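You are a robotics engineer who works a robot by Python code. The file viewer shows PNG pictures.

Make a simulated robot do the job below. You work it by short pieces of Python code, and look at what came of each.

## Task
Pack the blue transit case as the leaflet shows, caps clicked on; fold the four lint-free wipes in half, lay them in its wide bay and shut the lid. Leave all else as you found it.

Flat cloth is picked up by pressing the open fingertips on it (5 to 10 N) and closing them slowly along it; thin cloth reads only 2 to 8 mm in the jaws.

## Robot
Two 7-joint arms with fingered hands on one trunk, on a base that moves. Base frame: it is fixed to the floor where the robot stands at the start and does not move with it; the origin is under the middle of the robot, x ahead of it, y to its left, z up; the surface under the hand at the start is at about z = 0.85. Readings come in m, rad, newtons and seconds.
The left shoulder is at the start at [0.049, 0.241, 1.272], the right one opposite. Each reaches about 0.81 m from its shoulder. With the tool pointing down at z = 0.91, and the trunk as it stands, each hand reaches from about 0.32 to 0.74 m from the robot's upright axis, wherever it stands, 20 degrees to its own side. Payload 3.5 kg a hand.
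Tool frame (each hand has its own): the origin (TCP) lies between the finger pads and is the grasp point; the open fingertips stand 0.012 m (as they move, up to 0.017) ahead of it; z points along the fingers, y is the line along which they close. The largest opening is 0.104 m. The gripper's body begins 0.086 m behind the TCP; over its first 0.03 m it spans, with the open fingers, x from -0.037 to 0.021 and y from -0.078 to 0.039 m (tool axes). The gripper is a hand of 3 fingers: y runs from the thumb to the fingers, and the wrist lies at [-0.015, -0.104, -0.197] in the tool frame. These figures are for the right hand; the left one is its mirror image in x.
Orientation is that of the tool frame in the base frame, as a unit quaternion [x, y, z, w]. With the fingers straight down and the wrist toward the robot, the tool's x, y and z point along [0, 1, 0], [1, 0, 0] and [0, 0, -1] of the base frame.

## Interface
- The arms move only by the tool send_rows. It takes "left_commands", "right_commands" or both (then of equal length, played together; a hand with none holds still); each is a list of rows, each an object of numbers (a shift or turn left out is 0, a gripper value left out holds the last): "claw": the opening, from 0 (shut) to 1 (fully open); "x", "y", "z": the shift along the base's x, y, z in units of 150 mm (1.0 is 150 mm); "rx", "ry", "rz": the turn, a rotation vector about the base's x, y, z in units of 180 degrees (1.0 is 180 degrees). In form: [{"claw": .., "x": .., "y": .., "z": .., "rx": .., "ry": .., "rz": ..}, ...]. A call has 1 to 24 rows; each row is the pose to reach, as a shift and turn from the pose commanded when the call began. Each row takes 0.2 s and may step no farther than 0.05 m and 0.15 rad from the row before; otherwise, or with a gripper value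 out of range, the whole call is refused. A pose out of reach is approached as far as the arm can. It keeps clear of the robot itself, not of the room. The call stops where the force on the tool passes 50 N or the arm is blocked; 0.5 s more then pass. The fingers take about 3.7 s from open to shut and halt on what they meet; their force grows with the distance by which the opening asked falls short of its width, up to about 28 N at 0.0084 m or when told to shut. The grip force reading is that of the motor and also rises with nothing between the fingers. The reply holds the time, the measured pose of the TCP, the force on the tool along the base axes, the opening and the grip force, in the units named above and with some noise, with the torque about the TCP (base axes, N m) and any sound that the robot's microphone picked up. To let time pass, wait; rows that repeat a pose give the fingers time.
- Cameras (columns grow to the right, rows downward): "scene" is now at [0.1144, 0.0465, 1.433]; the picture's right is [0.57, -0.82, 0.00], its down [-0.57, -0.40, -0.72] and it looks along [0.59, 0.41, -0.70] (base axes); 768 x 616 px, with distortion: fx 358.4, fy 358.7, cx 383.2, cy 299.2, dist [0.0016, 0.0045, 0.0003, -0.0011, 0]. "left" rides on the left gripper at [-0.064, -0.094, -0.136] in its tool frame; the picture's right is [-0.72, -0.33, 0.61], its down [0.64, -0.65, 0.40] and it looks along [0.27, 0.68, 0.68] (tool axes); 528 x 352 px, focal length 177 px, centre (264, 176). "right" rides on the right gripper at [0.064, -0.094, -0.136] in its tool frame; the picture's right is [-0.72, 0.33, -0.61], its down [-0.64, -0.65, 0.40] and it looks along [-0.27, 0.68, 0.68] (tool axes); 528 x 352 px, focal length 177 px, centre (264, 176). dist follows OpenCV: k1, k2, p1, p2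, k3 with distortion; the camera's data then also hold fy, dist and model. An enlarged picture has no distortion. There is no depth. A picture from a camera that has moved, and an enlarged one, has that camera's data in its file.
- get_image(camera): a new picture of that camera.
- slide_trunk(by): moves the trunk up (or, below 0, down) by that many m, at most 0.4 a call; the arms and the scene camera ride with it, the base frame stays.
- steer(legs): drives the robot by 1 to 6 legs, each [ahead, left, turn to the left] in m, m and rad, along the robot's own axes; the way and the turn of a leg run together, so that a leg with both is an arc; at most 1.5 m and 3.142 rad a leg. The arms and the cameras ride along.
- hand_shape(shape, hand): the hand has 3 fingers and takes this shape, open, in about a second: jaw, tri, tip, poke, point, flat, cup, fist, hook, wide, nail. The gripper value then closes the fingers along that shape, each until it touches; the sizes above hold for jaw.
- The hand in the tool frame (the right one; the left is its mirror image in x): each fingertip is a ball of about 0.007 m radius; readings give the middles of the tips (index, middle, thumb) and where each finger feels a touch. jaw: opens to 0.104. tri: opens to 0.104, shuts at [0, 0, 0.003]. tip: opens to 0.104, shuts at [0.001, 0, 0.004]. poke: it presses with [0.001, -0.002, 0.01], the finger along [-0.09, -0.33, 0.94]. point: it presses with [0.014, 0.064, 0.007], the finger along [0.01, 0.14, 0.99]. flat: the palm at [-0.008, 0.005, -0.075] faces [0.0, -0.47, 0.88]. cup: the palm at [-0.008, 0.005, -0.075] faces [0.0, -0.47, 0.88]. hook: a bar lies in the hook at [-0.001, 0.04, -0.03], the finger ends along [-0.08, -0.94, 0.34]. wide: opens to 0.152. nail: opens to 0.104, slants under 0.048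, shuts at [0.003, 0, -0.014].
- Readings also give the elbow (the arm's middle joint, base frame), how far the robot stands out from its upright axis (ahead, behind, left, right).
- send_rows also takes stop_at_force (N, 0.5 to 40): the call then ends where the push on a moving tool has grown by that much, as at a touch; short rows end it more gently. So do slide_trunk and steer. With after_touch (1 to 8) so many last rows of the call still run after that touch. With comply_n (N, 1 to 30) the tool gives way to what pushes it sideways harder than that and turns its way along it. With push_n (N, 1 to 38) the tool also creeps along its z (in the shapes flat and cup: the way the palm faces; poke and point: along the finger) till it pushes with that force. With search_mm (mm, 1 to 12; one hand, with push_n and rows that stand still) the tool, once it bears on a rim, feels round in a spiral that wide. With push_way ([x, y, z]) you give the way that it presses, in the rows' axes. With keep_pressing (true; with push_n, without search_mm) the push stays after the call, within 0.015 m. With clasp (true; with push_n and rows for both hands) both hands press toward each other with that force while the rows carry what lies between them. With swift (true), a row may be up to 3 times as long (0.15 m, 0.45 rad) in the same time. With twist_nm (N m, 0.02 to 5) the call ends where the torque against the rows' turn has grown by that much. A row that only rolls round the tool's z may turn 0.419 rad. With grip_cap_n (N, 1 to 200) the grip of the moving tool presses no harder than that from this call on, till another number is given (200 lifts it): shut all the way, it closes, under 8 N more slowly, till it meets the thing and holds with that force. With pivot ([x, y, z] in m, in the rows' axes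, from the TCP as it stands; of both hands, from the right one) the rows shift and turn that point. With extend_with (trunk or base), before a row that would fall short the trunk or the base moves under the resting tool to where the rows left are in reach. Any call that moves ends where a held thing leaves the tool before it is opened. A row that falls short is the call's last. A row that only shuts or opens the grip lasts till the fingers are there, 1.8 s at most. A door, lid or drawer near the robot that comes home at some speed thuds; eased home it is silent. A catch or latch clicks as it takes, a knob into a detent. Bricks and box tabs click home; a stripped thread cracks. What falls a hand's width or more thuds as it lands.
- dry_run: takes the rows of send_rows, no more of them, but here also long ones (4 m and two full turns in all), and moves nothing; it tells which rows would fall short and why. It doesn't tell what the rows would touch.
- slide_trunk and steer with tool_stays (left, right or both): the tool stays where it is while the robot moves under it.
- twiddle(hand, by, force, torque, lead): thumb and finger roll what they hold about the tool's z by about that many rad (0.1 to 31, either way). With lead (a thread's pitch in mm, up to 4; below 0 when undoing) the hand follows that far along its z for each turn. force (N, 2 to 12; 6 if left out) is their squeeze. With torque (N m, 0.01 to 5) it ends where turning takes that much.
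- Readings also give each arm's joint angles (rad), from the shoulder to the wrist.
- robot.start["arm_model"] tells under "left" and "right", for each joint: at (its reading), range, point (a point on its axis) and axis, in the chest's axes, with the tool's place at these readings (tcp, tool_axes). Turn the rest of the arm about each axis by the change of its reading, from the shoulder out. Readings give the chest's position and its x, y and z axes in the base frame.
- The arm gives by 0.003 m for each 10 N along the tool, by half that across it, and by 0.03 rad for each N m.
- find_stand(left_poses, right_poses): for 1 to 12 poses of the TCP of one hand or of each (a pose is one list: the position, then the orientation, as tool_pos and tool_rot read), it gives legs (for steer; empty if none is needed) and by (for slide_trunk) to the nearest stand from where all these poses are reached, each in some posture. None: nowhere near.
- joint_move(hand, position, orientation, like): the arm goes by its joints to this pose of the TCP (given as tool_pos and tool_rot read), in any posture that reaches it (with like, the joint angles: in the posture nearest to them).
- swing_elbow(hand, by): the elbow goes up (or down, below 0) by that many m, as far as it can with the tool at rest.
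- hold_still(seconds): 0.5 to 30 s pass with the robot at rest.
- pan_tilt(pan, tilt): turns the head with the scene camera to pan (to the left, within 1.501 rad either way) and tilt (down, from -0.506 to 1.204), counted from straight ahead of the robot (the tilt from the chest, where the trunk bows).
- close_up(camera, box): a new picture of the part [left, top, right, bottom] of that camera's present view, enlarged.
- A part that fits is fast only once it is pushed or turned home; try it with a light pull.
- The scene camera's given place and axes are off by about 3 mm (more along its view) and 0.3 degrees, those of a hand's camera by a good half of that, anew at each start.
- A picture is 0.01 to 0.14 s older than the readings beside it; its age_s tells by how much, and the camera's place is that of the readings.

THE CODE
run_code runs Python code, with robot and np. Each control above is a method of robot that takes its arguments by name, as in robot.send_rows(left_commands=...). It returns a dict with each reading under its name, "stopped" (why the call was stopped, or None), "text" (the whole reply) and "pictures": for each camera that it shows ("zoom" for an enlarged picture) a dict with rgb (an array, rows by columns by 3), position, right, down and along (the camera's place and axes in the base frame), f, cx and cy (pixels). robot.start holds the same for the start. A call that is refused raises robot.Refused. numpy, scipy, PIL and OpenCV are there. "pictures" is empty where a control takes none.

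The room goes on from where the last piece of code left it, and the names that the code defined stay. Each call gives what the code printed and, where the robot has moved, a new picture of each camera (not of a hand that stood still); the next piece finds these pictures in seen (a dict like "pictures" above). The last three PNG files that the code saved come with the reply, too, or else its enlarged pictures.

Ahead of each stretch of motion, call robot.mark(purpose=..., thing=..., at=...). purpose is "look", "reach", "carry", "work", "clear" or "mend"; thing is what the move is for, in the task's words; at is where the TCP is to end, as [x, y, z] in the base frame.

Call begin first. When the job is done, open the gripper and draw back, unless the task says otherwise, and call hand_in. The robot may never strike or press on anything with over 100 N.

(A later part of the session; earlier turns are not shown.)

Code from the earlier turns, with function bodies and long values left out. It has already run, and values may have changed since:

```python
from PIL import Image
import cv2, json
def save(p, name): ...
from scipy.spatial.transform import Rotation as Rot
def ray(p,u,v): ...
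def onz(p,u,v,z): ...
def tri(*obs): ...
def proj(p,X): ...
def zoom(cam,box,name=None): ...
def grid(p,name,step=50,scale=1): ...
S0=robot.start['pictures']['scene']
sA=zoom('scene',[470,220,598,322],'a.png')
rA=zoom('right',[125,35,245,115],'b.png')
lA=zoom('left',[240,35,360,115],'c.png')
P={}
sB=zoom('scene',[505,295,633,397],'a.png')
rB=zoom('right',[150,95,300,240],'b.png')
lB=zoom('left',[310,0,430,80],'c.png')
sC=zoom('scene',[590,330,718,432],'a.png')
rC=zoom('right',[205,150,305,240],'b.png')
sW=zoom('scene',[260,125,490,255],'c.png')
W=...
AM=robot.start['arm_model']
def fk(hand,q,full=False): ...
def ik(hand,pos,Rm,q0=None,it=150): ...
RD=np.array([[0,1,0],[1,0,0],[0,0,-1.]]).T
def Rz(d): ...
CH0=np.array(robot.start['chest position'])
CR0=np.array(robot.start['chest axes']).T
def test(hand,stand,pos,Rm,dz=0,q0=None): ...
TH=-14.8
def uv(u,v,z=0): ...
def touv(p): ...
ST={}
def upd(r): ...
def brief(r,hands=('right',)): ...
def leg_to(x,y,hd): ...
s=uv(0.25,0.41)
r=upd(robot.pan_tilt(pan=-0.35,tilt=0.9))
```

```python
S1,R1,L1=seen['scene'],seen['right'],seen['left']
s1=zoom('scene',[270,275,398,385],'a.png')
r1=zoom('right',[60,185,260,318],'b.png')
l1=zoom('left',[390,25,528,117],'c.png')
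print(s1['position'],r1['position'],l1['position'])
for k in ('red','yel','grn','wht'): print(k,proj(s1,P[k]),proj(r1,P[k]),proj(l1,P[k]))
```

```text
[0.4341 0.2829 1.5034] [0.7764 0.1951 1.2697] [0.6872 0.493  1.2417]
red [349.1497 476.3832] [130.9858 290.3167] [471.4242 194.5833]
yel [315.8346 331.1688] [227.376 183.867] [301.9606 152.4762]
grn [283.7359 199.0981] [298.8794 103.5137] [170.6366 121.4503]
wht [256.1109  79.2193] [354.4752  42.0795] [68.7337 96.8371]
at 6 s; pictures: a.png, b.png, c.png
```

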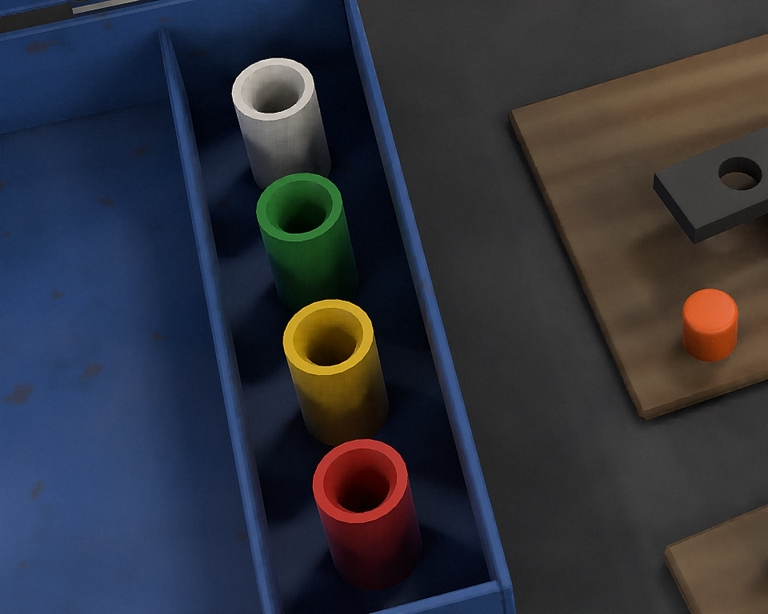

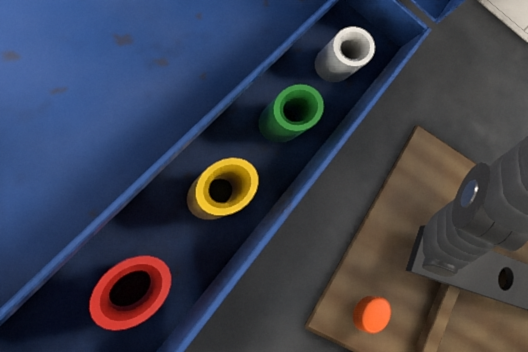

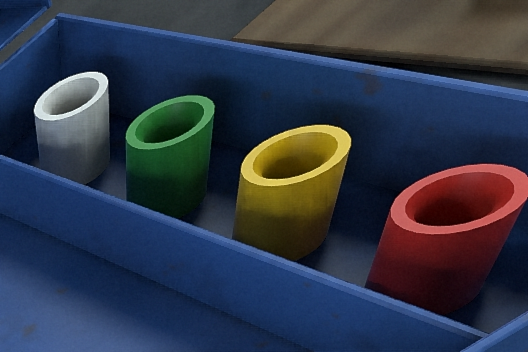

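```python
obs={'red':[(360.5,481),(130.5,292),(461,199)],'yel':[(328.5,337),(226,186),(296,155)],'grn':[(299.5,207),(298.5,105),(170.5,122)],'wht':[(273.5,89),(353,46),(71,96)]}
for k,o in obs.items():
    print(k,tri(*[(p,)+x for p,x in zip((s1,r1,l1),o)]),tri((r1,)+o[1],(l1,)+o[2])[0],[onz(p,*x,.905)[:2] for p,x in zip((s1,r1,l1),o)])
def projN(p,X):
    X=np.asarray(X,float)-np.array(p['position'])
    z=X@np.array(p['along']); x=X@np.array(p['right'])/z; y=X@np.array(p['down'])/z
    if p.get('dist') is not None:
        k1,k2,p1,p2,k3=p['dist']; r2=x*x+y*y; s=1+k1*r2+k2*r2*r2+k3*r2**3
        x,y=x*s+2*p1*x*y+p2*(r2+2*x*x), y*s+p1*(r2+2*y*y)+2*p2*x*y
    u=p['cx']+p['f']*x; v=p['cy']+p.get('fy',p['f'])*y
    u=np.where(z>0,u,-1e4); return u,v
def plane_view(p,c,ex,ey,w,h,res,gridstep=0.01,lab=None):
    # image right=ex, image up=ey
    W_,H_=int(w/res),int(h/res)
    a=(np.arange(W_)-W_/2)*res; b=-(np.arange(H_)-H_/2)*res
    A,B=np.meshgrid(a,b); X=np.array(c)+A[...,None]*np.array(ex)+B[...,None]*np.array(ey)
    u,v=projN(p,X)
    im=cv2.remap(np.asarray(p['rgb']).astype(np.uint8),u.astype(np.float32),v.astype(np.float32),cv2.INTER_CUBIC)
    if gridstep:
        for i in range(-int(w/2/gridstep),int(w/2/gridstep)+1):
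            for j in range(-int(h/2/gridstep),int(h/2/gridstep)+1):
                x=int(round(W_/2+i*gridstep/res)); y=int(round(H_/2-j*gridstep/res))
                if i==0 and j==0: cv2.drawMarker(im,(x,y),(0,255,255),cv2.MARKER_CROSS,14,1)
                else: cv2.circle(im,(x,y),1,(0,255,255),-1)
    if lab: cv2.putText(im,lab,(3,12),0,.4,(255,255,255),1)
    return im
def top(p,c,w=0.08,h=None,res=0.00025,gs=0.01,lab=None):
    return plane_view(p,c,[0,-1,0],[1,0,0],w,h or w,res,gs,lab)
def side(p,c,w=0.06,h=0.14,res=0.00025,gs=0.01,lab=None):
    d=np.array(c)-np.array(p['position']); d[2]=0; d/=np.linalg.norm(d)
    return plane_view(p,c,[d[1],-d[0],0],[0,0,1],w,h,res,gs,lab)
def sv(im,n): Image.fromarray(im).save(n)
def zoom_at(cam,X,half=None,base=None):
    p=base or robot.get_image(camera=cam)['pictures'][cam]
    u,v=proj(p,X); H,W_=p['rgb'].shape[:2]
    hw=half or W_/12; hh=hw*H/W_
    u=np.clip(u,hw,W_-hw); v=np.clip(v,hh,H-hh)
    return zoom(cam,[round(u-hw),round(v-hh),round(u+hw),round(v+hh)])
r1b=zoom('right',[170,240,320,352],'a.png')
s1b=zoom('scene',[370,295,498,397],'b.png')
sv(np.hstack([side(sB,[.665,.058,.91]),side(lB,[.665,.058,.91]),side(s1b,[.665,.058,.91]),side(rB,[.665,.058,.91])]),'c.png')
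```

```text
red (array([0.7628, 0.1791, 0.9017]), [0.0019, 0.0017, 0.0023]) [0.7632 0.1809 0.9045] [array([0.7595, 0.1783]), array([0.7618, 0.1805]), array([0.7644, 0.1819])]
yel (array([0.8203, 0.1601, 0.9013]), [0.0024, 0.0018, 0.0026]) [0.8203 0.1624 0.905 ] [array([0.8159, 0.1593]), array([0.819, 0.162]), array([0.8216, 0.1628])]
grn (array([0.8787, 0.1406, 0.9   ]), [0.0029, 0.002, 0.0023]) [0.8783 0.1433 0.9044] [array([0.8721, 0.1404]), array([0.8777, 0.1433]), array([0.8785, 0.144 ])]
wht (array([0.9359, 0.1215, 0.8998]), [0.0032, 0.0019, 0.0029]) [0.9348 0.1246 0.9044] [array([0.9281, 0.1214]), array([0.9334, 0.1244]), array([0.9356, 0.1252])]
at 6 s; pictures: a.png, b.png, c.png
```

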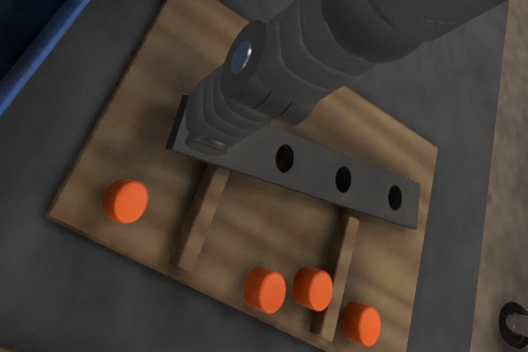

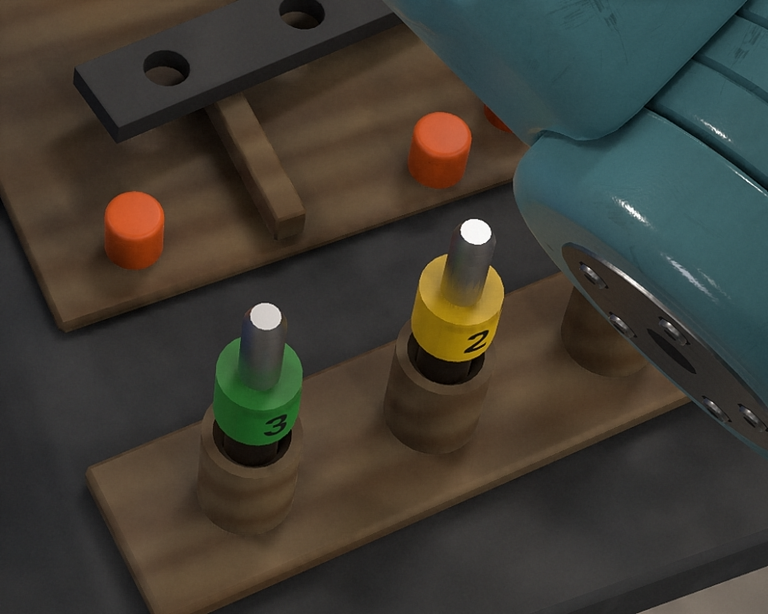

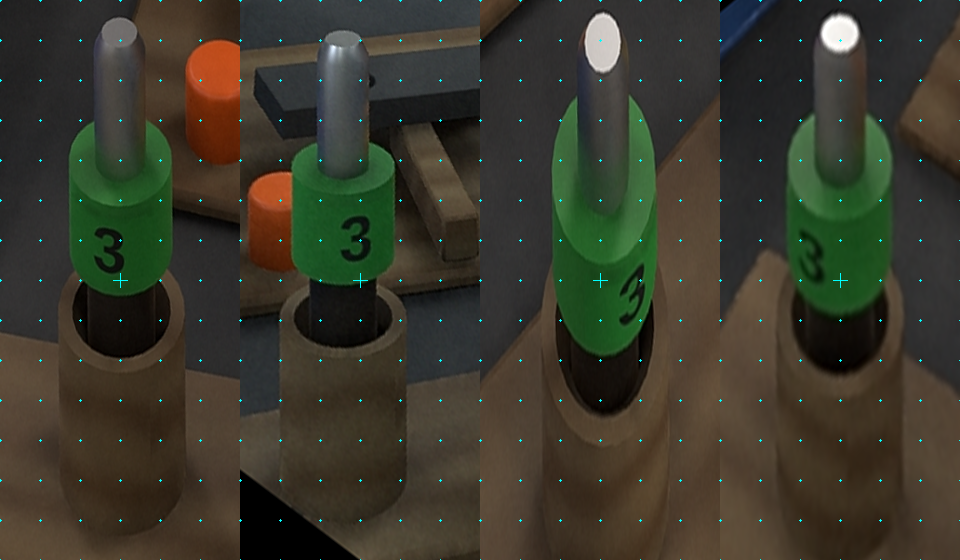

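```python
from scipy.spatial.transform import Slerp
def pose(h): return np.array(ST[h+'_tool_pos'],float),Rot.from_quat(ST[h+'_tool_rot']).as_matrix()
CL={'left':1.0,'right':1.0}
def dense(p0,R0,c0,wps,blend=0.04):
    # wps: list of (pos,R or None,gap or None); returns dense samples
    Ps=[np.array(p0,float)];Rs=[R0];Cs=[c0]
    for w in wps:
        w=tuple(w)+(None,)*(3-len(w))
        Ps.append(Ps[-1] if w[0] is None else np.array(w[0],float)); Rs.append(Rs[-1] if w[1] is None else w[1]); Cs.append(Cs[-1] if w[2] is None else w[2]/0.104)
    n=len(Ps); L=[max(np.linalg.norm(Ps[i+1]-Ps[i]),0.33*Rot.from_matrix(Rs[i+1]@Rs[i].T).magnitude(),1e-4) for i in range(n-1)]
    S=np.r_[0,np.cumsum(L)]; Ps=np.array(Ps); sl=Slerp(S,Rot.from_matrix(np.array(Rs)))
    def f(s):
        s=min(max(s,0),S[-1]); p=np.array([np.interp(s,S,Ps[:,k]) for k in range(3)])
        for i in range(1,n-1):
            b=min(blend,L[i-1]/2,L[i]/2)
            if abs(s-S[i])<b:
                t=(s-S[i]+b)/(2*b); A=Ps[i]+(Ps[i-1]-Ps[i])*b/L[i-1]; B=Ps[i]+(Ps[i+1]-Ps[i])*b/L[i]
                p=(1-t)**2*A+2*t*(1-t)*Ps[i]+t*t*B
        return p,sl(s).as_matrix(),float(np.interp(s,S,Cs))
    return f,S[-1]
def prof(n,ease=True):
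    w=np.ones(n)
    if ease and n>=4: w[0]=0.55; w[-1]=0.35; w[-2]=0.75
    elif ease and n>=2: w[-1]=0.6
    return np.cumsum(w)/w.sum()
def nrows(L,step,ease=True):
    n=1
    while np.max(np.diff(np.r_[0,prof(n,ease)]))*L>step+1e-9: n+=1
    return n
def mkrow(p0,R0,p,R,c):
    d=(p-p0)/0.15; rv=Rot.from_matrix(R@R0.T).as_rotvec()/np.pi
    return dict(x=float(d[0]),y=float(d[1]),z=float(d[2]),rx=float(rv[0]),ry=float(rv[1]),rz=float(rv[2]),claw=float(np.clip(c,0,1)))
def plan(step=0.04,blend=0.04,n=None,ease=True,**hw):
    fs={}
    for h,wps in hw.items():
        p0,R0=pose(h); fs[h]=(p0,R0)+dense(p0,R0,CL[h],wps,blend)
    n=max([n or 1]+[nrows(v[3],step,ease) for v in fs.values()])
    return {h:[mkrow(v[0],v[1],*v[2](t*v[3])) for t in prof(n,ease)] for h,v in fs.items()}
def send(rows,quiet=False,**kw):
    r=upd(robot.send_rows(**{h+'_commands':v for h,v in rows.items()},**kw))
    for h,v in rows.items():
        cs=[x['claw'] for x in v if 'claw' in x]
        if cs: CL[h]=cs[-1]
    if not quiet: brief(r,tuple(rows))
    return r
def go(step=0.04,blend=0.04,n=None,ease=True,kw=None,dry=False,**hw):
    rows=plan(step,blend,n,ease,**hw)
    if dry:
        r=robot.dry_run(**{h+'_commands':v for h,v in rows.items()}); print(len(list(rows.values())[0]),'rows:',r['text']); return r
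    return send(rows,**(kw or {}))
def grip(h,gap,n=1,**kw):
    return send({h:[dict(claw=float(gap/0.104))]*n},**kw)
def D(yaw): return Rz(yaw)@RD
INJ={'grn':np.array([0.6660,0.0585]),'yel':np.array([0.6540,-0.0105]),'wht':np.array([0.6420,-0.0790]),'red':np.array([0.6300,-0.1480])}
SOC={'red':np.array([0.7627,0.1812]),'yel':np.array([0.8203,0.1624]),'grn':np.array([0.8781,0.1436]),'wht':np.array([0.9355,0.1248])}
def p3(xy,z): return np.array([xy[0],xy[1],z])
YI=22
for k in INJ:
    go(right=[(p3(INJ[k],1.0),D(YI),0.055),(p3(INJ[k],0.932),),(p3(INJ[k],1.045),)],dry=True)
go(right=[(p3(SOC['wht'],1.04),D(YI),0.055),(p3(SOC['wht'],0.92),)],dry=True)
```

```text
12 rows: every row is in reach
right fingertips at the last pose, as now bent (base frame): [[0.717, 0.085, 1.042], [0.725, 0.07, 1.041], [0.611, 0.036, 1.043]]
13 rows: every row is in reach
right fingertips at the last pose, as now bent (base frame): [[0.705, 0.016, 1.042], [0.713, 0.001, 1.041], [0.599, -0.033, 1.043]]
14 rows: every row is in reach
right fingertips at the last pose, as now bent (base frame): [[0.693, -0.052, 1.042], [0.701, -0.067, 1.041], [0.587, -0.101, 1.043]]
16 rows: every row is in reach
right fingertips at the last pose, as now bent (base frame): [[0.681, -0.121, 1.042], [0.689, -0.136, 1.041], [0.575, -0.17, 1.043]]
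10 rows: every row is in reach
right fingertips at the last pose, as now bent (base frame): [[0.987, 0.152, 0.917], [0.994, 0.136, 0.916], [0.88, 0.103, 0.918]]
at 6 s; pictures: scene
```

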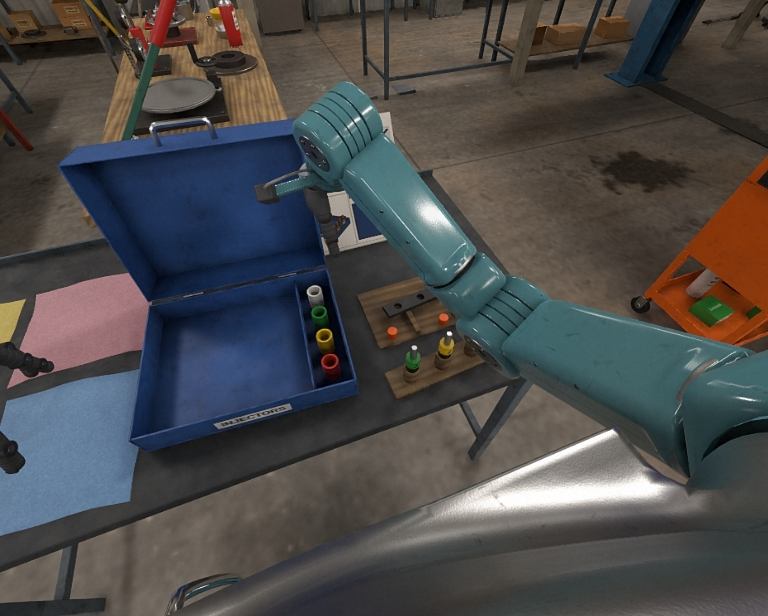

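```python
robot.mark(purpose='reach',thing='white injector 4',at=[0.642,-0.079,0.932])
r=go(right=[(p3(INJ['wht'],1.05),D(YI),0.058),(p3(INJ['wht'],0.995),None,0.05)],step=0.035)
print(r['text'])
R2=robot.get_image(camera='right')['pictures']['right']; S2=robot.get_image(camera='scene')['pictures']['scene']
r2=zoom_at('right',p3(INJ['wht'],0.94),half=70,base=R2); save(r2,'a.png')
s2=zoom_at('scene',p3(INJ['wht'],0.94),base=S2); save(s2,'b.png')
sv(np.hstack([side(p,p3(INJ['wht'],.93)) for p in (sC,rC,r2,s2)]),'c.png')
```

```text
t=9.2 stop=None | right pos [ 0.6417 -0.0786  0.9951] F [-0.8  0.4 -0.1] T [-0.05 -0.13 -0.06] gap 0.0497 gf 0.1
time: 9.2
left_tool_pos: [0.7937, 0.531, 1.1065]
left_tool_rot: [0.792, 0.611, 0.0, 0.0]
left_ft_force: [0.3, -0.3, 0.0]
left_wrist_torque: [0.04, 0.05, 0.01]
left_finger_gap: 0.1037
left_gripper_force: 0.0
left_shape: jaw
left_fingertips: [[-0.0054, 0.0577, 0.0032], [0.0109, 0.0588, 0.0039], [-0.0005, -0.0582, 0.0024]]
left_joint angles: [0.173, 0.784, -0.005, 2.407, 0.665, -1.696, 0.559]
left_elbow: [0.548, 0.749, 1.145]
right_tool_pos: [0.6417, -0.0786, 0.9951]
right_tool_rot: [0.56, 0.829, 0.001, 0.002]
right_ft_force: [-0.8, 0.4, -0.1]
right_wrist_torque: [-0.05, -0.13, -0.06]
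right_finger_gap: 0.0497
right_gripper_force: 0.1
right_shape: jaw
right_fingertips: [[0.006, 0.0322, 0.0049], [-0.0105, 0.0322, 0.0046], [-0.0003, -0.032, 0.0032]]
right_joint angles: [-0.035, 0.806, 0.026, 2.005, 1.054, -1.201, -0.353]
right_elbow: [0.274, -0.123, 1.144]
right joints allow a turn about the tool's z of: [2.269, -3.142]
trunk travel left (down, up): [-0.448, 0.306]
robot x, y, heading: [0.3465, 0.3339, -0.256]
stands out: [0.46, 0.24, 0.53, 0.53]
chest position: [0.3583, 0.3295, 1.3542]
chest axes: [[0.9666, -0.2532, -0.0396], [0.2534, 0.9674, 0.0], [0.0383, -0.0101, 0.9992]]
head pan, tilt: [-0.351, 0.901]
at 9 s; pictures: scene, right, a.png, b.png, c.png
```

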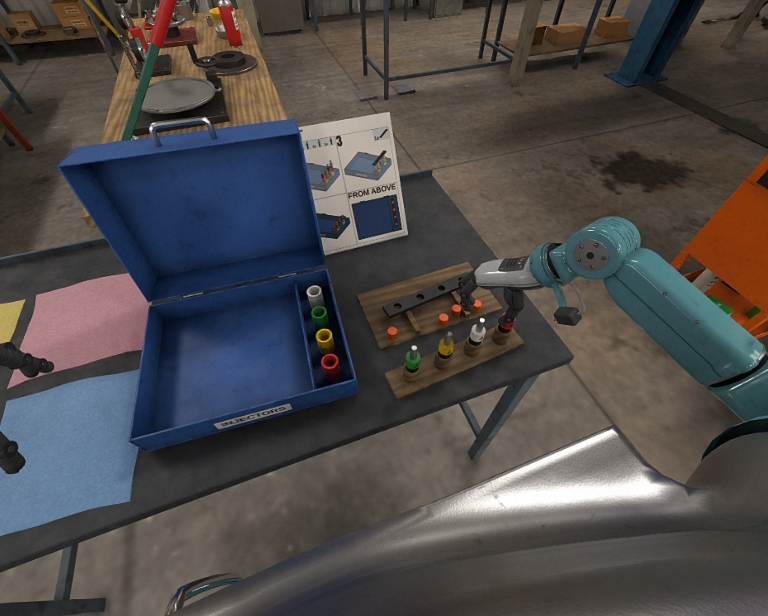

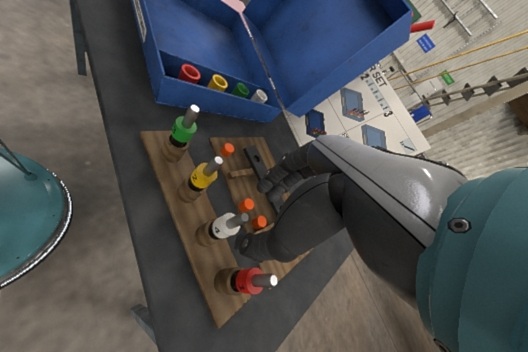

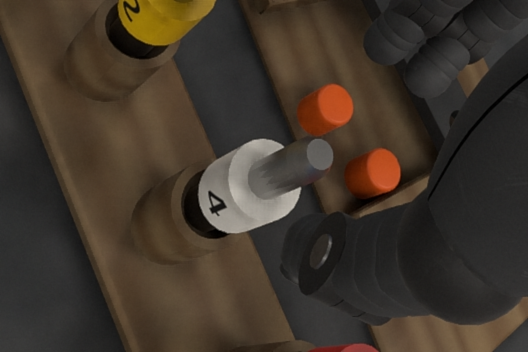

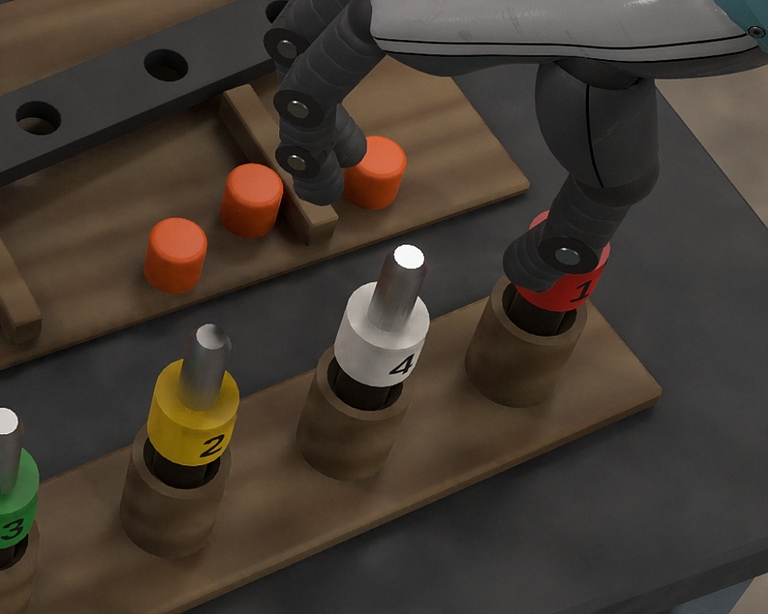

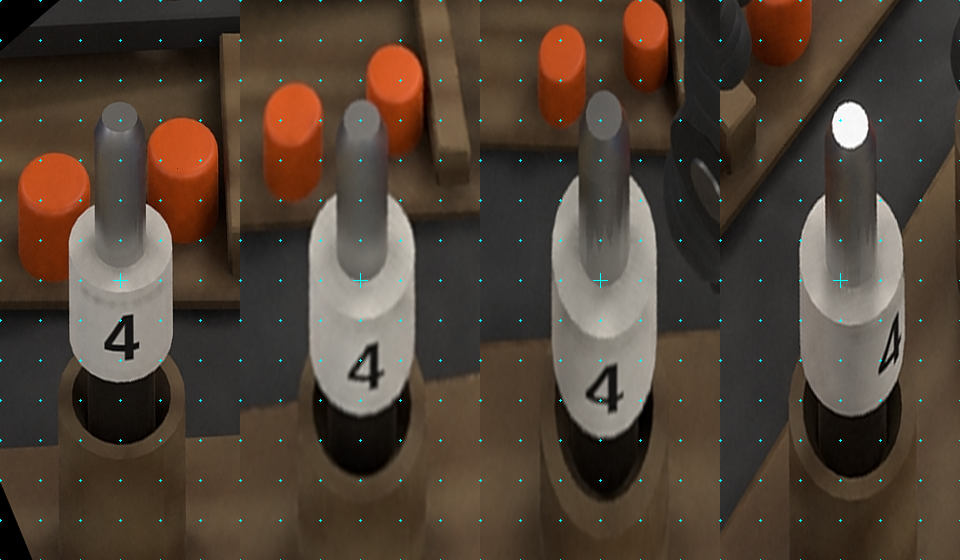

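```python
r2b=zoom('right',[165,55,285,135],'a.png')
r2c=zoom('right',[170,135,290,215],'b.png')
r2d=zoom('right',[195,210,315,290],'c.png')
s2b=zoom('scene',[375,260,503,362])
```

```text
at 9 s; pictures: a.png, b.png, c.png
```

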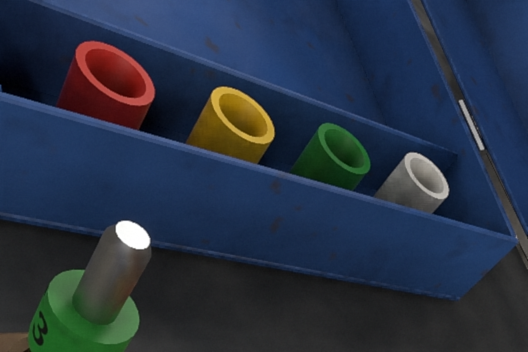

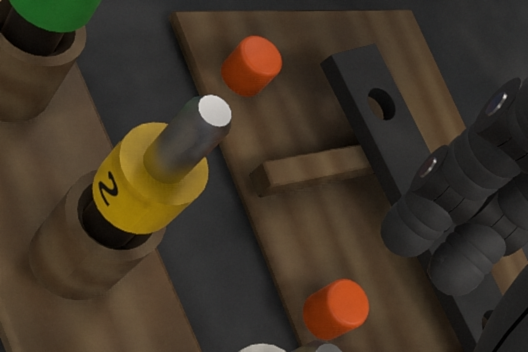

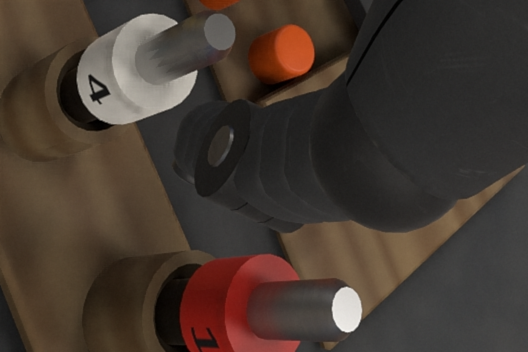

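```python
save(s2b,'a.png')
zoom('right',[285,50,435,150],'b.png')
zoom('scene',[290,110,440,250],'c.png')
```

```text
at 9 s; pictures: a.png, b.png, c.png
```

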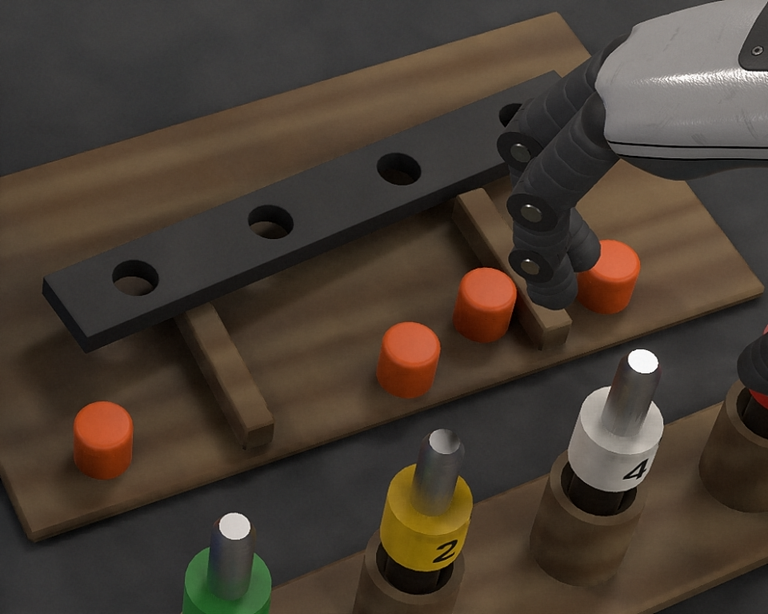

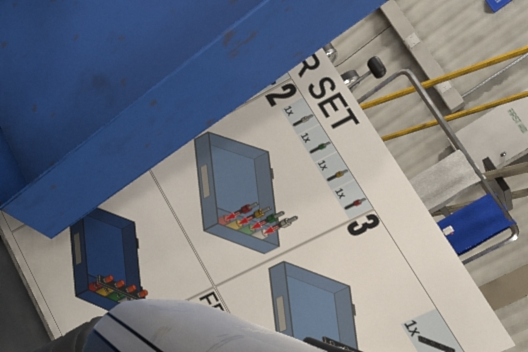

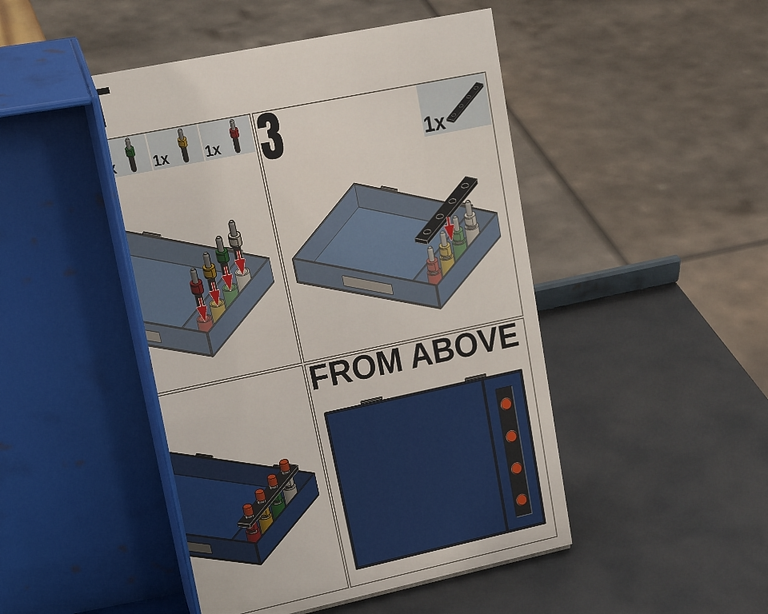

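```python
from scipy.optimize import least_squares
OB=[]
def add(cam,view,p,**pts):
    for k,v in pts.items(): OB.append((cam,view,p,k,v))
add('scene','S0',sA,sr=(169.5,350),sy=(272,289),sg=(368,231),sw=(459,177),tg=(477,508),c1=(552,562),h1=(717,528))
add('right','R0',rA,sr=(119.5,132.5),sy=(238.5,138),sg=(334,142),sw=(412,146),tg=(257.5,325))
add('left','L0',lA,sr=(180,228),sy=(168,180),sg=(156,138),sw=(147,101))
add('scene','S0',sB,tg=(265,57),ty=(495,178),c1=(341,113),h1=(508,79),h2=(681,165))
add('scene','S0',sC,tr=(536,258),tw=(243,102),c3=(289,153),c2=(153,104),h3=(359,47))
add('right','R0',rB,ty=(239,119),c1=(222,78),h1=(283,86),h2=(320,130))
add('right','R0',rC,tr=(327,223),tw=(220,103),c3=(246,109),c2=(197,71),h3=(294,59),c4=(291,173))
add('left','L0',lB,tg=(84,125),h2=(186,67))
add('scene','S1',s1,sr=(360.5,481),sy=(328.5,337),sg=(299.5,207),sw=(273.5,89))
add('right','R1',r1,sr=(130.5,292),sy=(226,186),sg=(298.5,105),sw=(353,46))
add('left','L1',l1,sr=(461,199),sy=(296,155),sg=(170.5,122),sw=(71,96))
add('right','R1',r1b,h2=(285,158),h3=(343.5,179.5),h4=(395,197.5),c1=(129,201),c2=(272,291),c3=(319,289),c4=(369,326))
add('scene','S1',s2b,h1=(135,277),h2=(270.5,221),h3=(398.5,168),c1=(103.5,424),c2=(411,344),c3=(487,289),c4=(612,261),tg=(234.5,526),ty=(445,442),tw=(643,361))
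add('right','R2',r2b,sr=(115,73),sy=(243,115),sg=(344,149),sw=(427,176),tg=(132.5,234.5))
add('right','R2',r2c,ty=(214.5,111),c1=(261,58),c2=(346,302),h1=(382,104))
add('right','R2',r2d,tw=(220,32),tr=(346.5,309.5),c3=(294,51))
CAMS=['scene','left','right']
def corr(p,m,off=np.zeros(3),rv=np.zeros(3)):
    Rm=np.array([p['right'],p['down'],p['along']],float).T
    q=dict(p); q['position']=np.array(p['position'])+Rm@m[:3]+off
    R2_=Rot.from_rotvec(rv).as_matrix()@Rm@Rot.from_rotvec(m[3:]).as_matrix()
    q['right'],q['down'],q['along']=R2_.T; return q
def ba():
    names=sorted({o[3] for o in OB}); views=sorted({o[1] for o in OB})
    X0=[tri(*[(o[2],)+o[4] for o in OB if o[3]==n])[0] for n in names]
    x0=np.r_[np.zeros(18+6*len(views)),np.ravel(X0)]
    def res(x):
        M={c:x[6*i:6*i+6] for i,c in enumerate(CAMS)}; V={v:x[18+6*i:24+6*i] for i,v in enumerate(views)}
        X=dict(zip(names,x[18+6*len(views):].reshape(-1,3))); out=[]
        for cam,v,p,k,u in OB:
            q=corr(p,M[cam],V[v][:3],V[v][3:]); out+=list((proj(q,X[k])-np.array(u))/1.0)
        out+=list(M['scene']/[.002,.002,.004,.004,.004,.004])
        for c in('left','right'): out+=list(M[c]/[.0012,.0012,.002,.002,.002,.002])
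        for v in views: out+=list(V[v]/[.0006,.0006,.0005,.001,.001,.001])
        for grp in ('s','t','c','h'):
            zs=np.array([X[n][2] for n in names if n[0]==grp and len(n)==2]); out+=list((zs-zs.mean())/.0003)
        return np.array(out)
    s=least_squares(res,x0,loss='soft_l1',x_scale=0.001); x=s.x
    M={c:x[6*i:6*i+6] for i,c in enumerate(CAMS)}; X=dict(zip(names,x[18+6*len(views):].reshape(-1,3)))
    rr=res(x)[:2*len(OB)].reshape(-1,2)
    print('rms',rr.std(),[(OB[i][1],OB[i][3],rr[i].round(1)) for i in range(len(OB)) if np.abs(rr[i]).max()>2.5])
    return M,X,{v:x[18+6*i:24+6*i] for i,v in enumerate(views)}
MC,XP,VO=ba()
for c in MC: print(c,MC[c])
for k in XP: print(k,XP[k])
for k in VO: print(k,VO[k])
```

```text
rms 0.9224878893662432 [('S0', 'h3', array([-0.7, -4. ])), ('R1', 'h3', array([0.5, 3. ])), ('S1', 'h1', array([-6.7, -1.3])), ('S1', 'h3', array([ 3.1, -0.6]))]
scene [ 0.0012  0.0001 -0.0051  0.0023 -0.007   0.001 ]
left [-0.      0.0005 -0.0019  0.0003  0.0004  0.0003]
right [-0.0011 -0.001   0.0002 -0.0003  0.0013  0.0003]
c1 [0.7682 0.0325 0.8745]
c2 [ 0.7332 -0.079   0.8747]
c3 [ 0.7363 -0.1186  0.8746]
c4 [ 0.7194 -0.1654  0.8747]
h1 [ 0.8153 -0.0122  0.8775]
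h2 [ 0.8059 -0.0716  0.8771]
h3 [ 0.7984 -0.1301  0.8763]
h4 [ 0.7955 -0.1831  0.877 ]
sg [0.8771 0.144  0.906 ]
sr [0.7628 0.1818 0.906 ]
sw [0.9341 0.125  0.9059]
sy [0.8199 0.1629 0.906 ]
tg [0.6675 0.0596 0.9699]
tr [ 0.6302 -0.1477  0.9698]
tw [ 0.6426 -0.0783  0.97  ]
ty [ 0.6548 -0.0094  0.9699]
L0 [-0.0003  0.0001 -0.      0.      0.0001 -0.0002]
L1 [ 0.0001 -0.      0.     -0.0001 -0.0001  0.0001]
R0 [ 0.0001 -0.0001  0.     -0.0006 -0.0003 -0.0001]
R1 [-0.0001 -0.     -0.0001  0.0001  0.     -0.0003]
R2 [-0.0001  0.0004  0.      0.0002  0.0001  0.0002]
S0 [-0.     -0.0005  0.     -0.0003  0.0002 -0.0001]
S1 [ 0.0003  0.0001 -0.      0.     -0.0007  0.0002]
at 9 s; pictures: none, as the robot has not moved
```

```python
def C(p,cam): return corr(p,MC[cam])
INJ={k:XP[n][:2].copy() for k,n in dict(grn='tg',yel='ty',wht='tw',red='tr').items()}
SOC={k:XP[n][:2].copy() for k,n in dict(grn='sg',yel='sy',wht='sw',red='sr').items()}
OFFI=D(YI)@np.array([0.0015,0,0])
r=go(right=[(p3(INJ['wht'],0.932)+OFFI,D(YI),0.04)],step=0.02)
r=grip('right',0.012,grip_cap_n=15); print(ST['right_fingertips']); print([l for l in r['text'].split('\n') if 'touch' in l or 'feel' in l])
pr=robot.get_image(camera='right')['pictures']['right']
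z=zoom_at('right',p3(INJ['wht'],0.935),half=60,base=pr); save(z,'a.png')
z2=zoom_at('scene',p3(INJ['wht'],0.935)); save(z2,'b.png')
sv(np.hstack([side(C(z,'right'),p3(INJ['wht'],.93)),side(C(z2,'scene'),p3(INJ['wht'],.93))]),'c.png')
```

```text
t=10.5 stop=None | right pos [ 0.6422 -0.0775  0.9313] F [-0.3  0.2  0.3] T [-0.05 -0.02 -0.02] gap 0.0407 gf 0.2
t=11.9 stop=None | right pos [ 0.6423 -0.0775  0.9314] F [-0.2  0.5  0.4] T [-0.08 -0.01 -0.03] gap 0.0212 gf 14.6 | right_touch: [[0.0049, 0.0126, 0.0043], [-0.0077, 0.0112, 0.0034], [0.0005, -0.0118, 0.0021]]
[[0.0061, 0.017, 0.0039], [-0.0108, 0.0158, 0.0024], [0.0001, -0.0167, 0.0021]]
['right_touch: [[0.0049, 0.0126, 0.0043], [-0.0077, 0.0112, 0.0034], [0.0005, -0.0118, 0.0021]]']
at 12 s; pictures: scene, right, a.png, b.png, c.png
```

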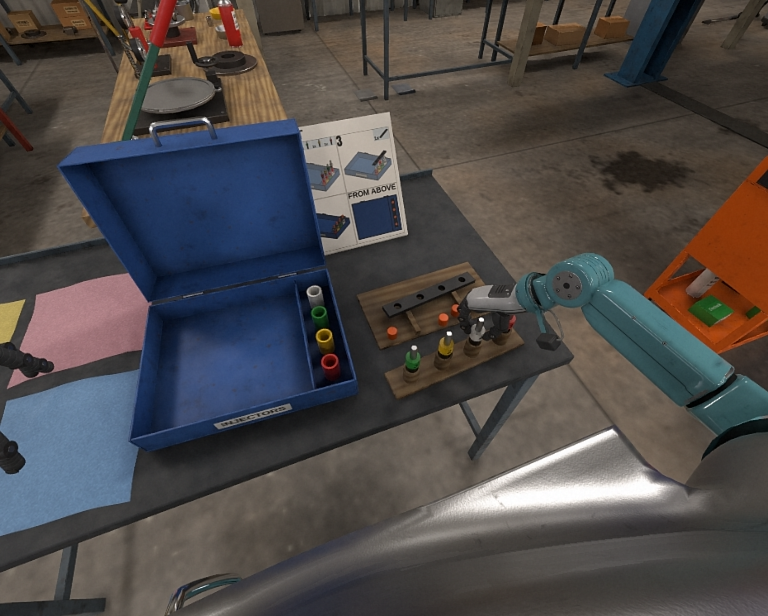

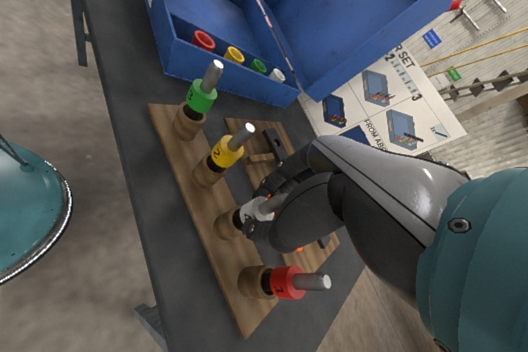

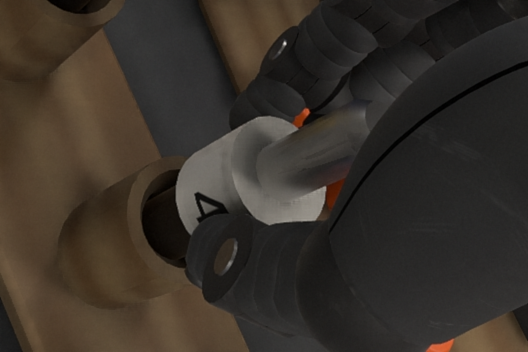

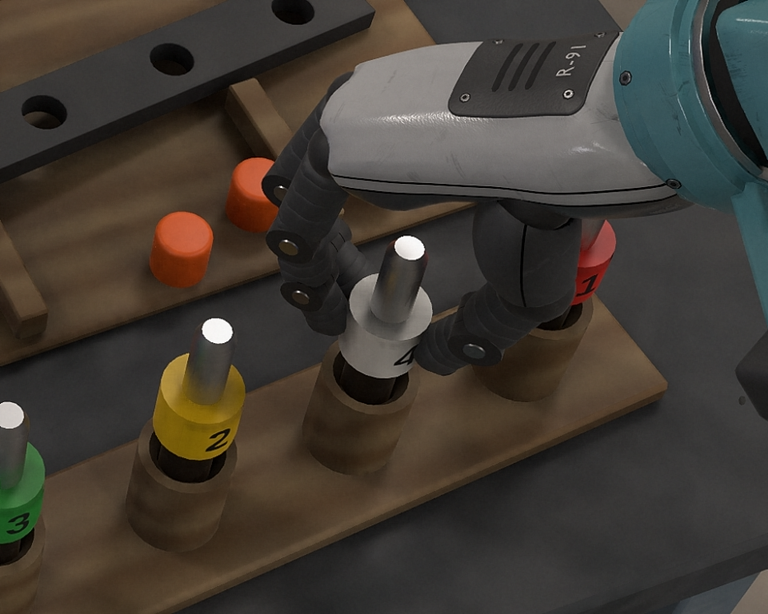

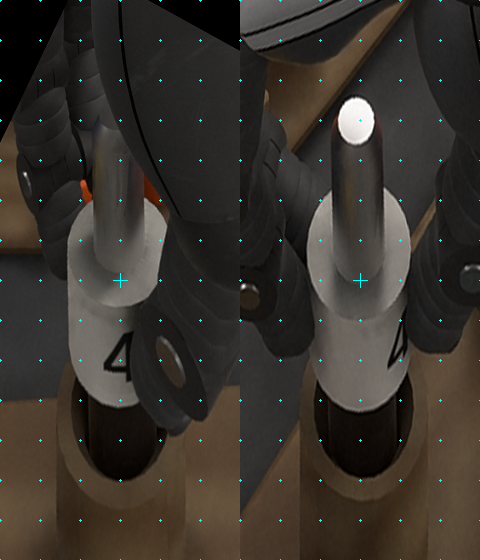

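```python
robot.mark(purpose='carry',thing='white injector 4',at=[0.934,0.125,0.923])
r=go(right=[(p3(INJ['wht'],1.025)+OFFI,D(YI)),(p3(SOC['wht'],1.025)+OFFI,),(p3(SOC['wht'],0.988)+OFFI,)],step=0.035,blend=0.03)
def look2(X,half=50,w=0.06,h=0.14,hand='right'):
    pr=robot.get_image(camera=hand)['pictures'][hand]
    z=zoom_at(hand,X,half=half,base=pr); save(z,'a.png')
    z2=zoom_at('scene',X); save(z2,'b.png')
    ims=[side(C(z,hand),X,w,h),side(C(z2,'scene'),X,w,h)]
    if hand=='right':
        pl=robot.get_image(camera='left')['pictures']['left']; u,v=proj(pl,X)
        if 0<u<528 and 0<v<352:
            z3=zoom_at('left',X,base=pl); ims.append(side(C(z3,'left'),X,w,h))
    sv(np.hstack(ims),'c.png'); return z,z2
_=look2(p3(SOC['wht'],0.946))
```

```text
t=15.5 stop=None | right pos [0.934  0.1269 0.9887] F [-0.3 -0.1 -0.9] T [-0.01  0.01  0.01] gap 0.0209 gf 15.2 | right_touch: [[0.0043, 0.0131, 0.0045], [-0.0082, 0.0114, 0.0027], [0.0005, -0.012, 0.0018]]
at 16 s; pictures: scene, right, a.png, b.png, c.png
```

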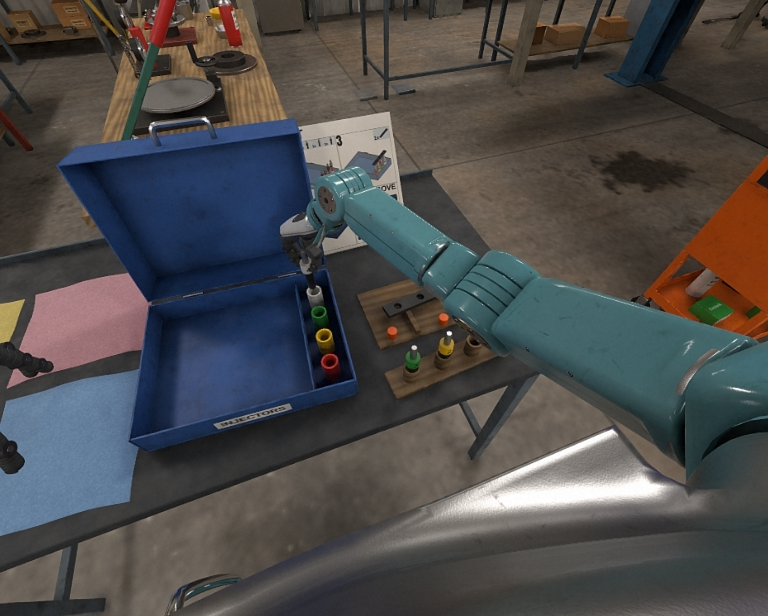

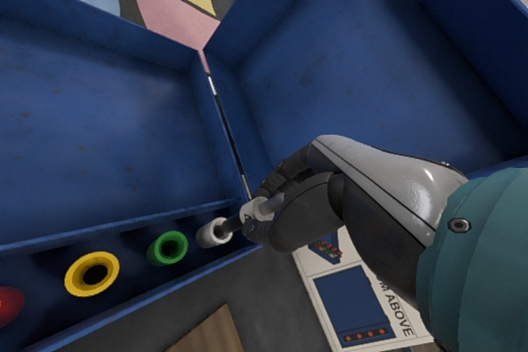

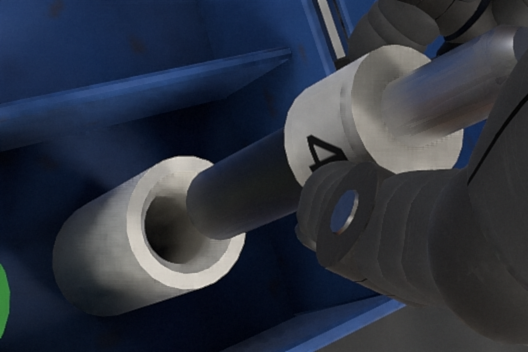

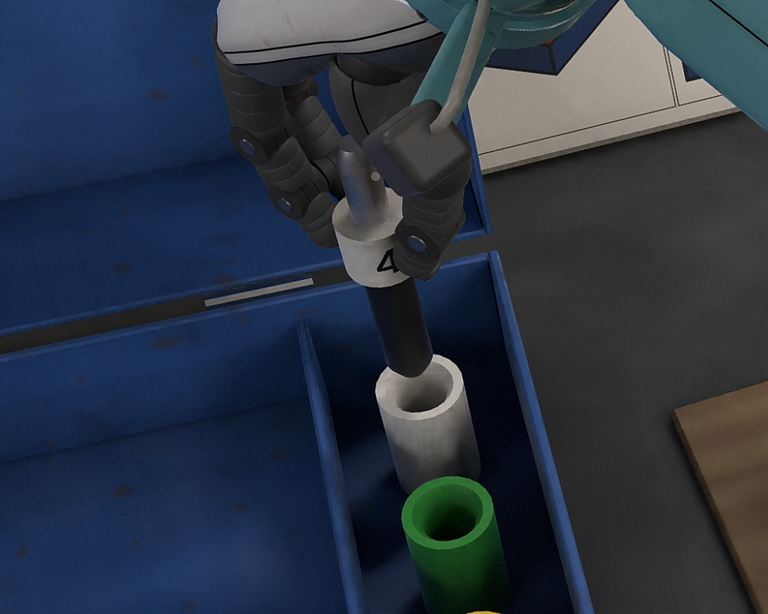

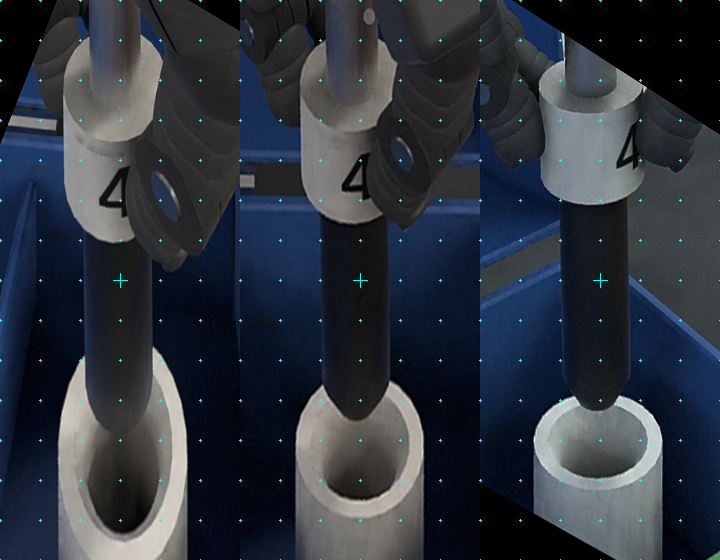

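```python
DI=np.array([0,-0.001,0])
r=go(right=[(p3(SOC['wht'],0.975)+OFFI+DI,D(YI)),(p3(SOC['wht'],0.917)+OFFI+DI,)],step=0.008,kw=dict(stop_at_force=6))
_=look2(p3(SOC['wht'],0.926))
```

```text
t=19.0 stop=stopped in row 11 (right hand): the force on the tool changed by as much as was asked; the commanded pose now lies on the row's line, as far along as the tool got | right pos [0.9332 0.1252 0.9273] F [ 0.8  0.2 -0.4] T [0.04 0.02 0.03] gap 0.0209 gf 14.5 | right_touch: [[0.0046, 0.0135, 0.0043], [-0.008, 0.0106, 0.0033], [-0.0007, -0.0114, 0.0017]]
at 19 s; pictures: scene, right, a.png, b.png, c.png
```

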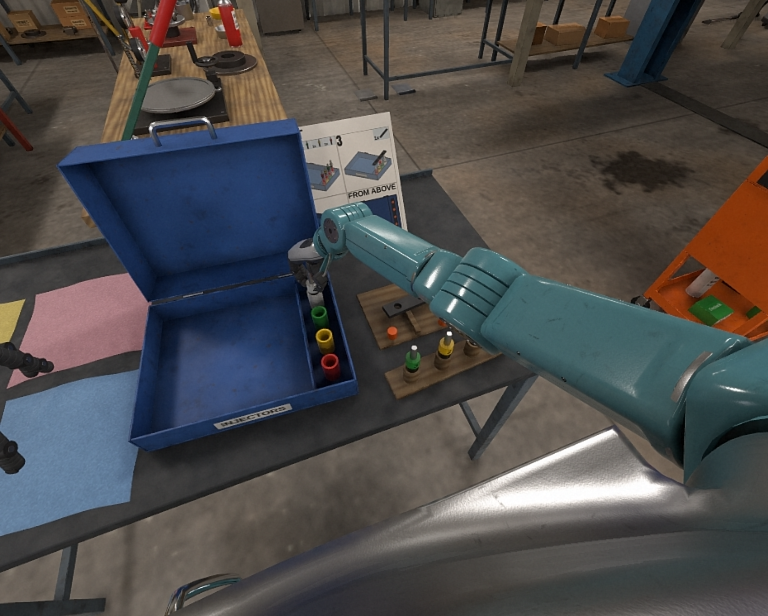

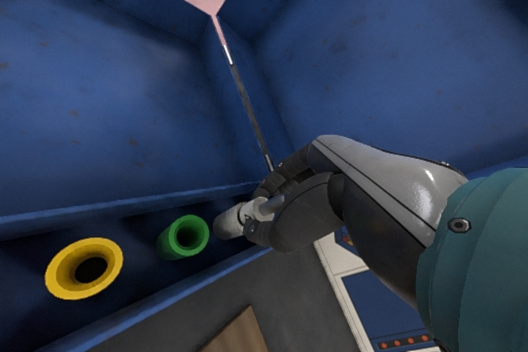

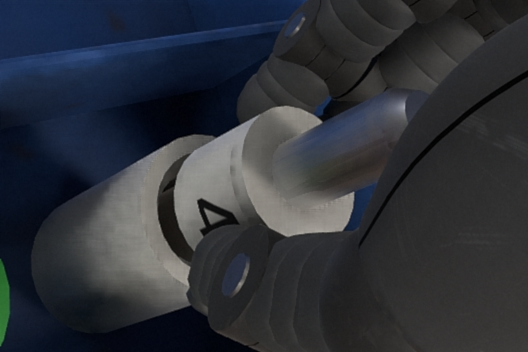

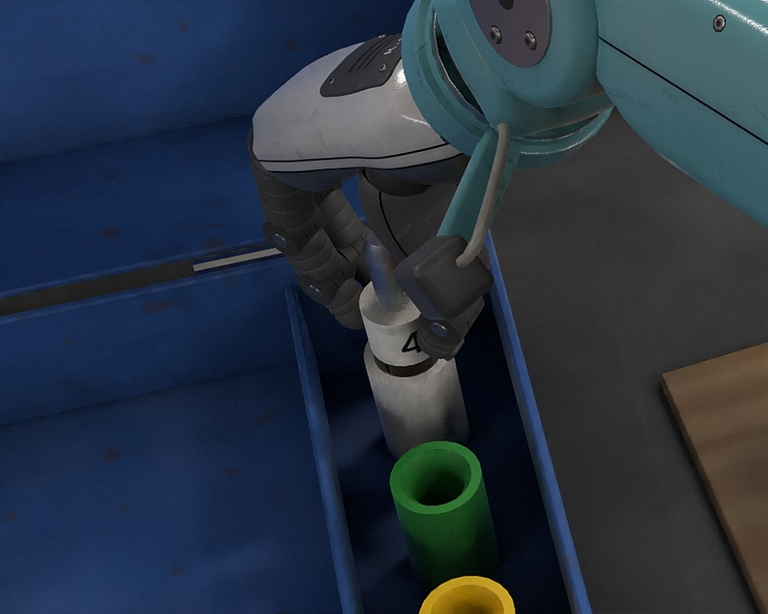

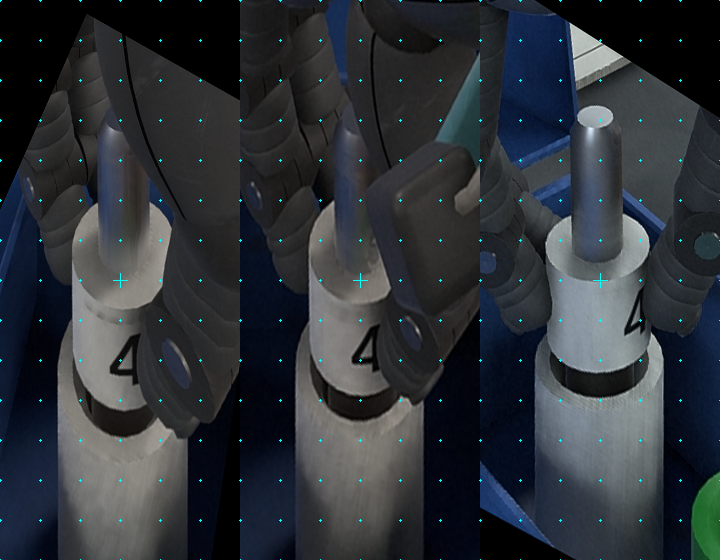

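```python
z=zoom('scene',[350,140,400,180],'a.png')
im=np.asarray(sB['rgb'])
pl=robot.get_image(camera='left')['pictures']['left']
z3=zoom_at('left',p3(SOC['wht'],0.89),base=pl); save(z3,'b.png')
sv(side(C(z3,'left'),p3(SOC['wht'],0.90),0.08,0.14),'c.png')
```

```text
at 19 s; pictures: a.png, b.png, c.png
```

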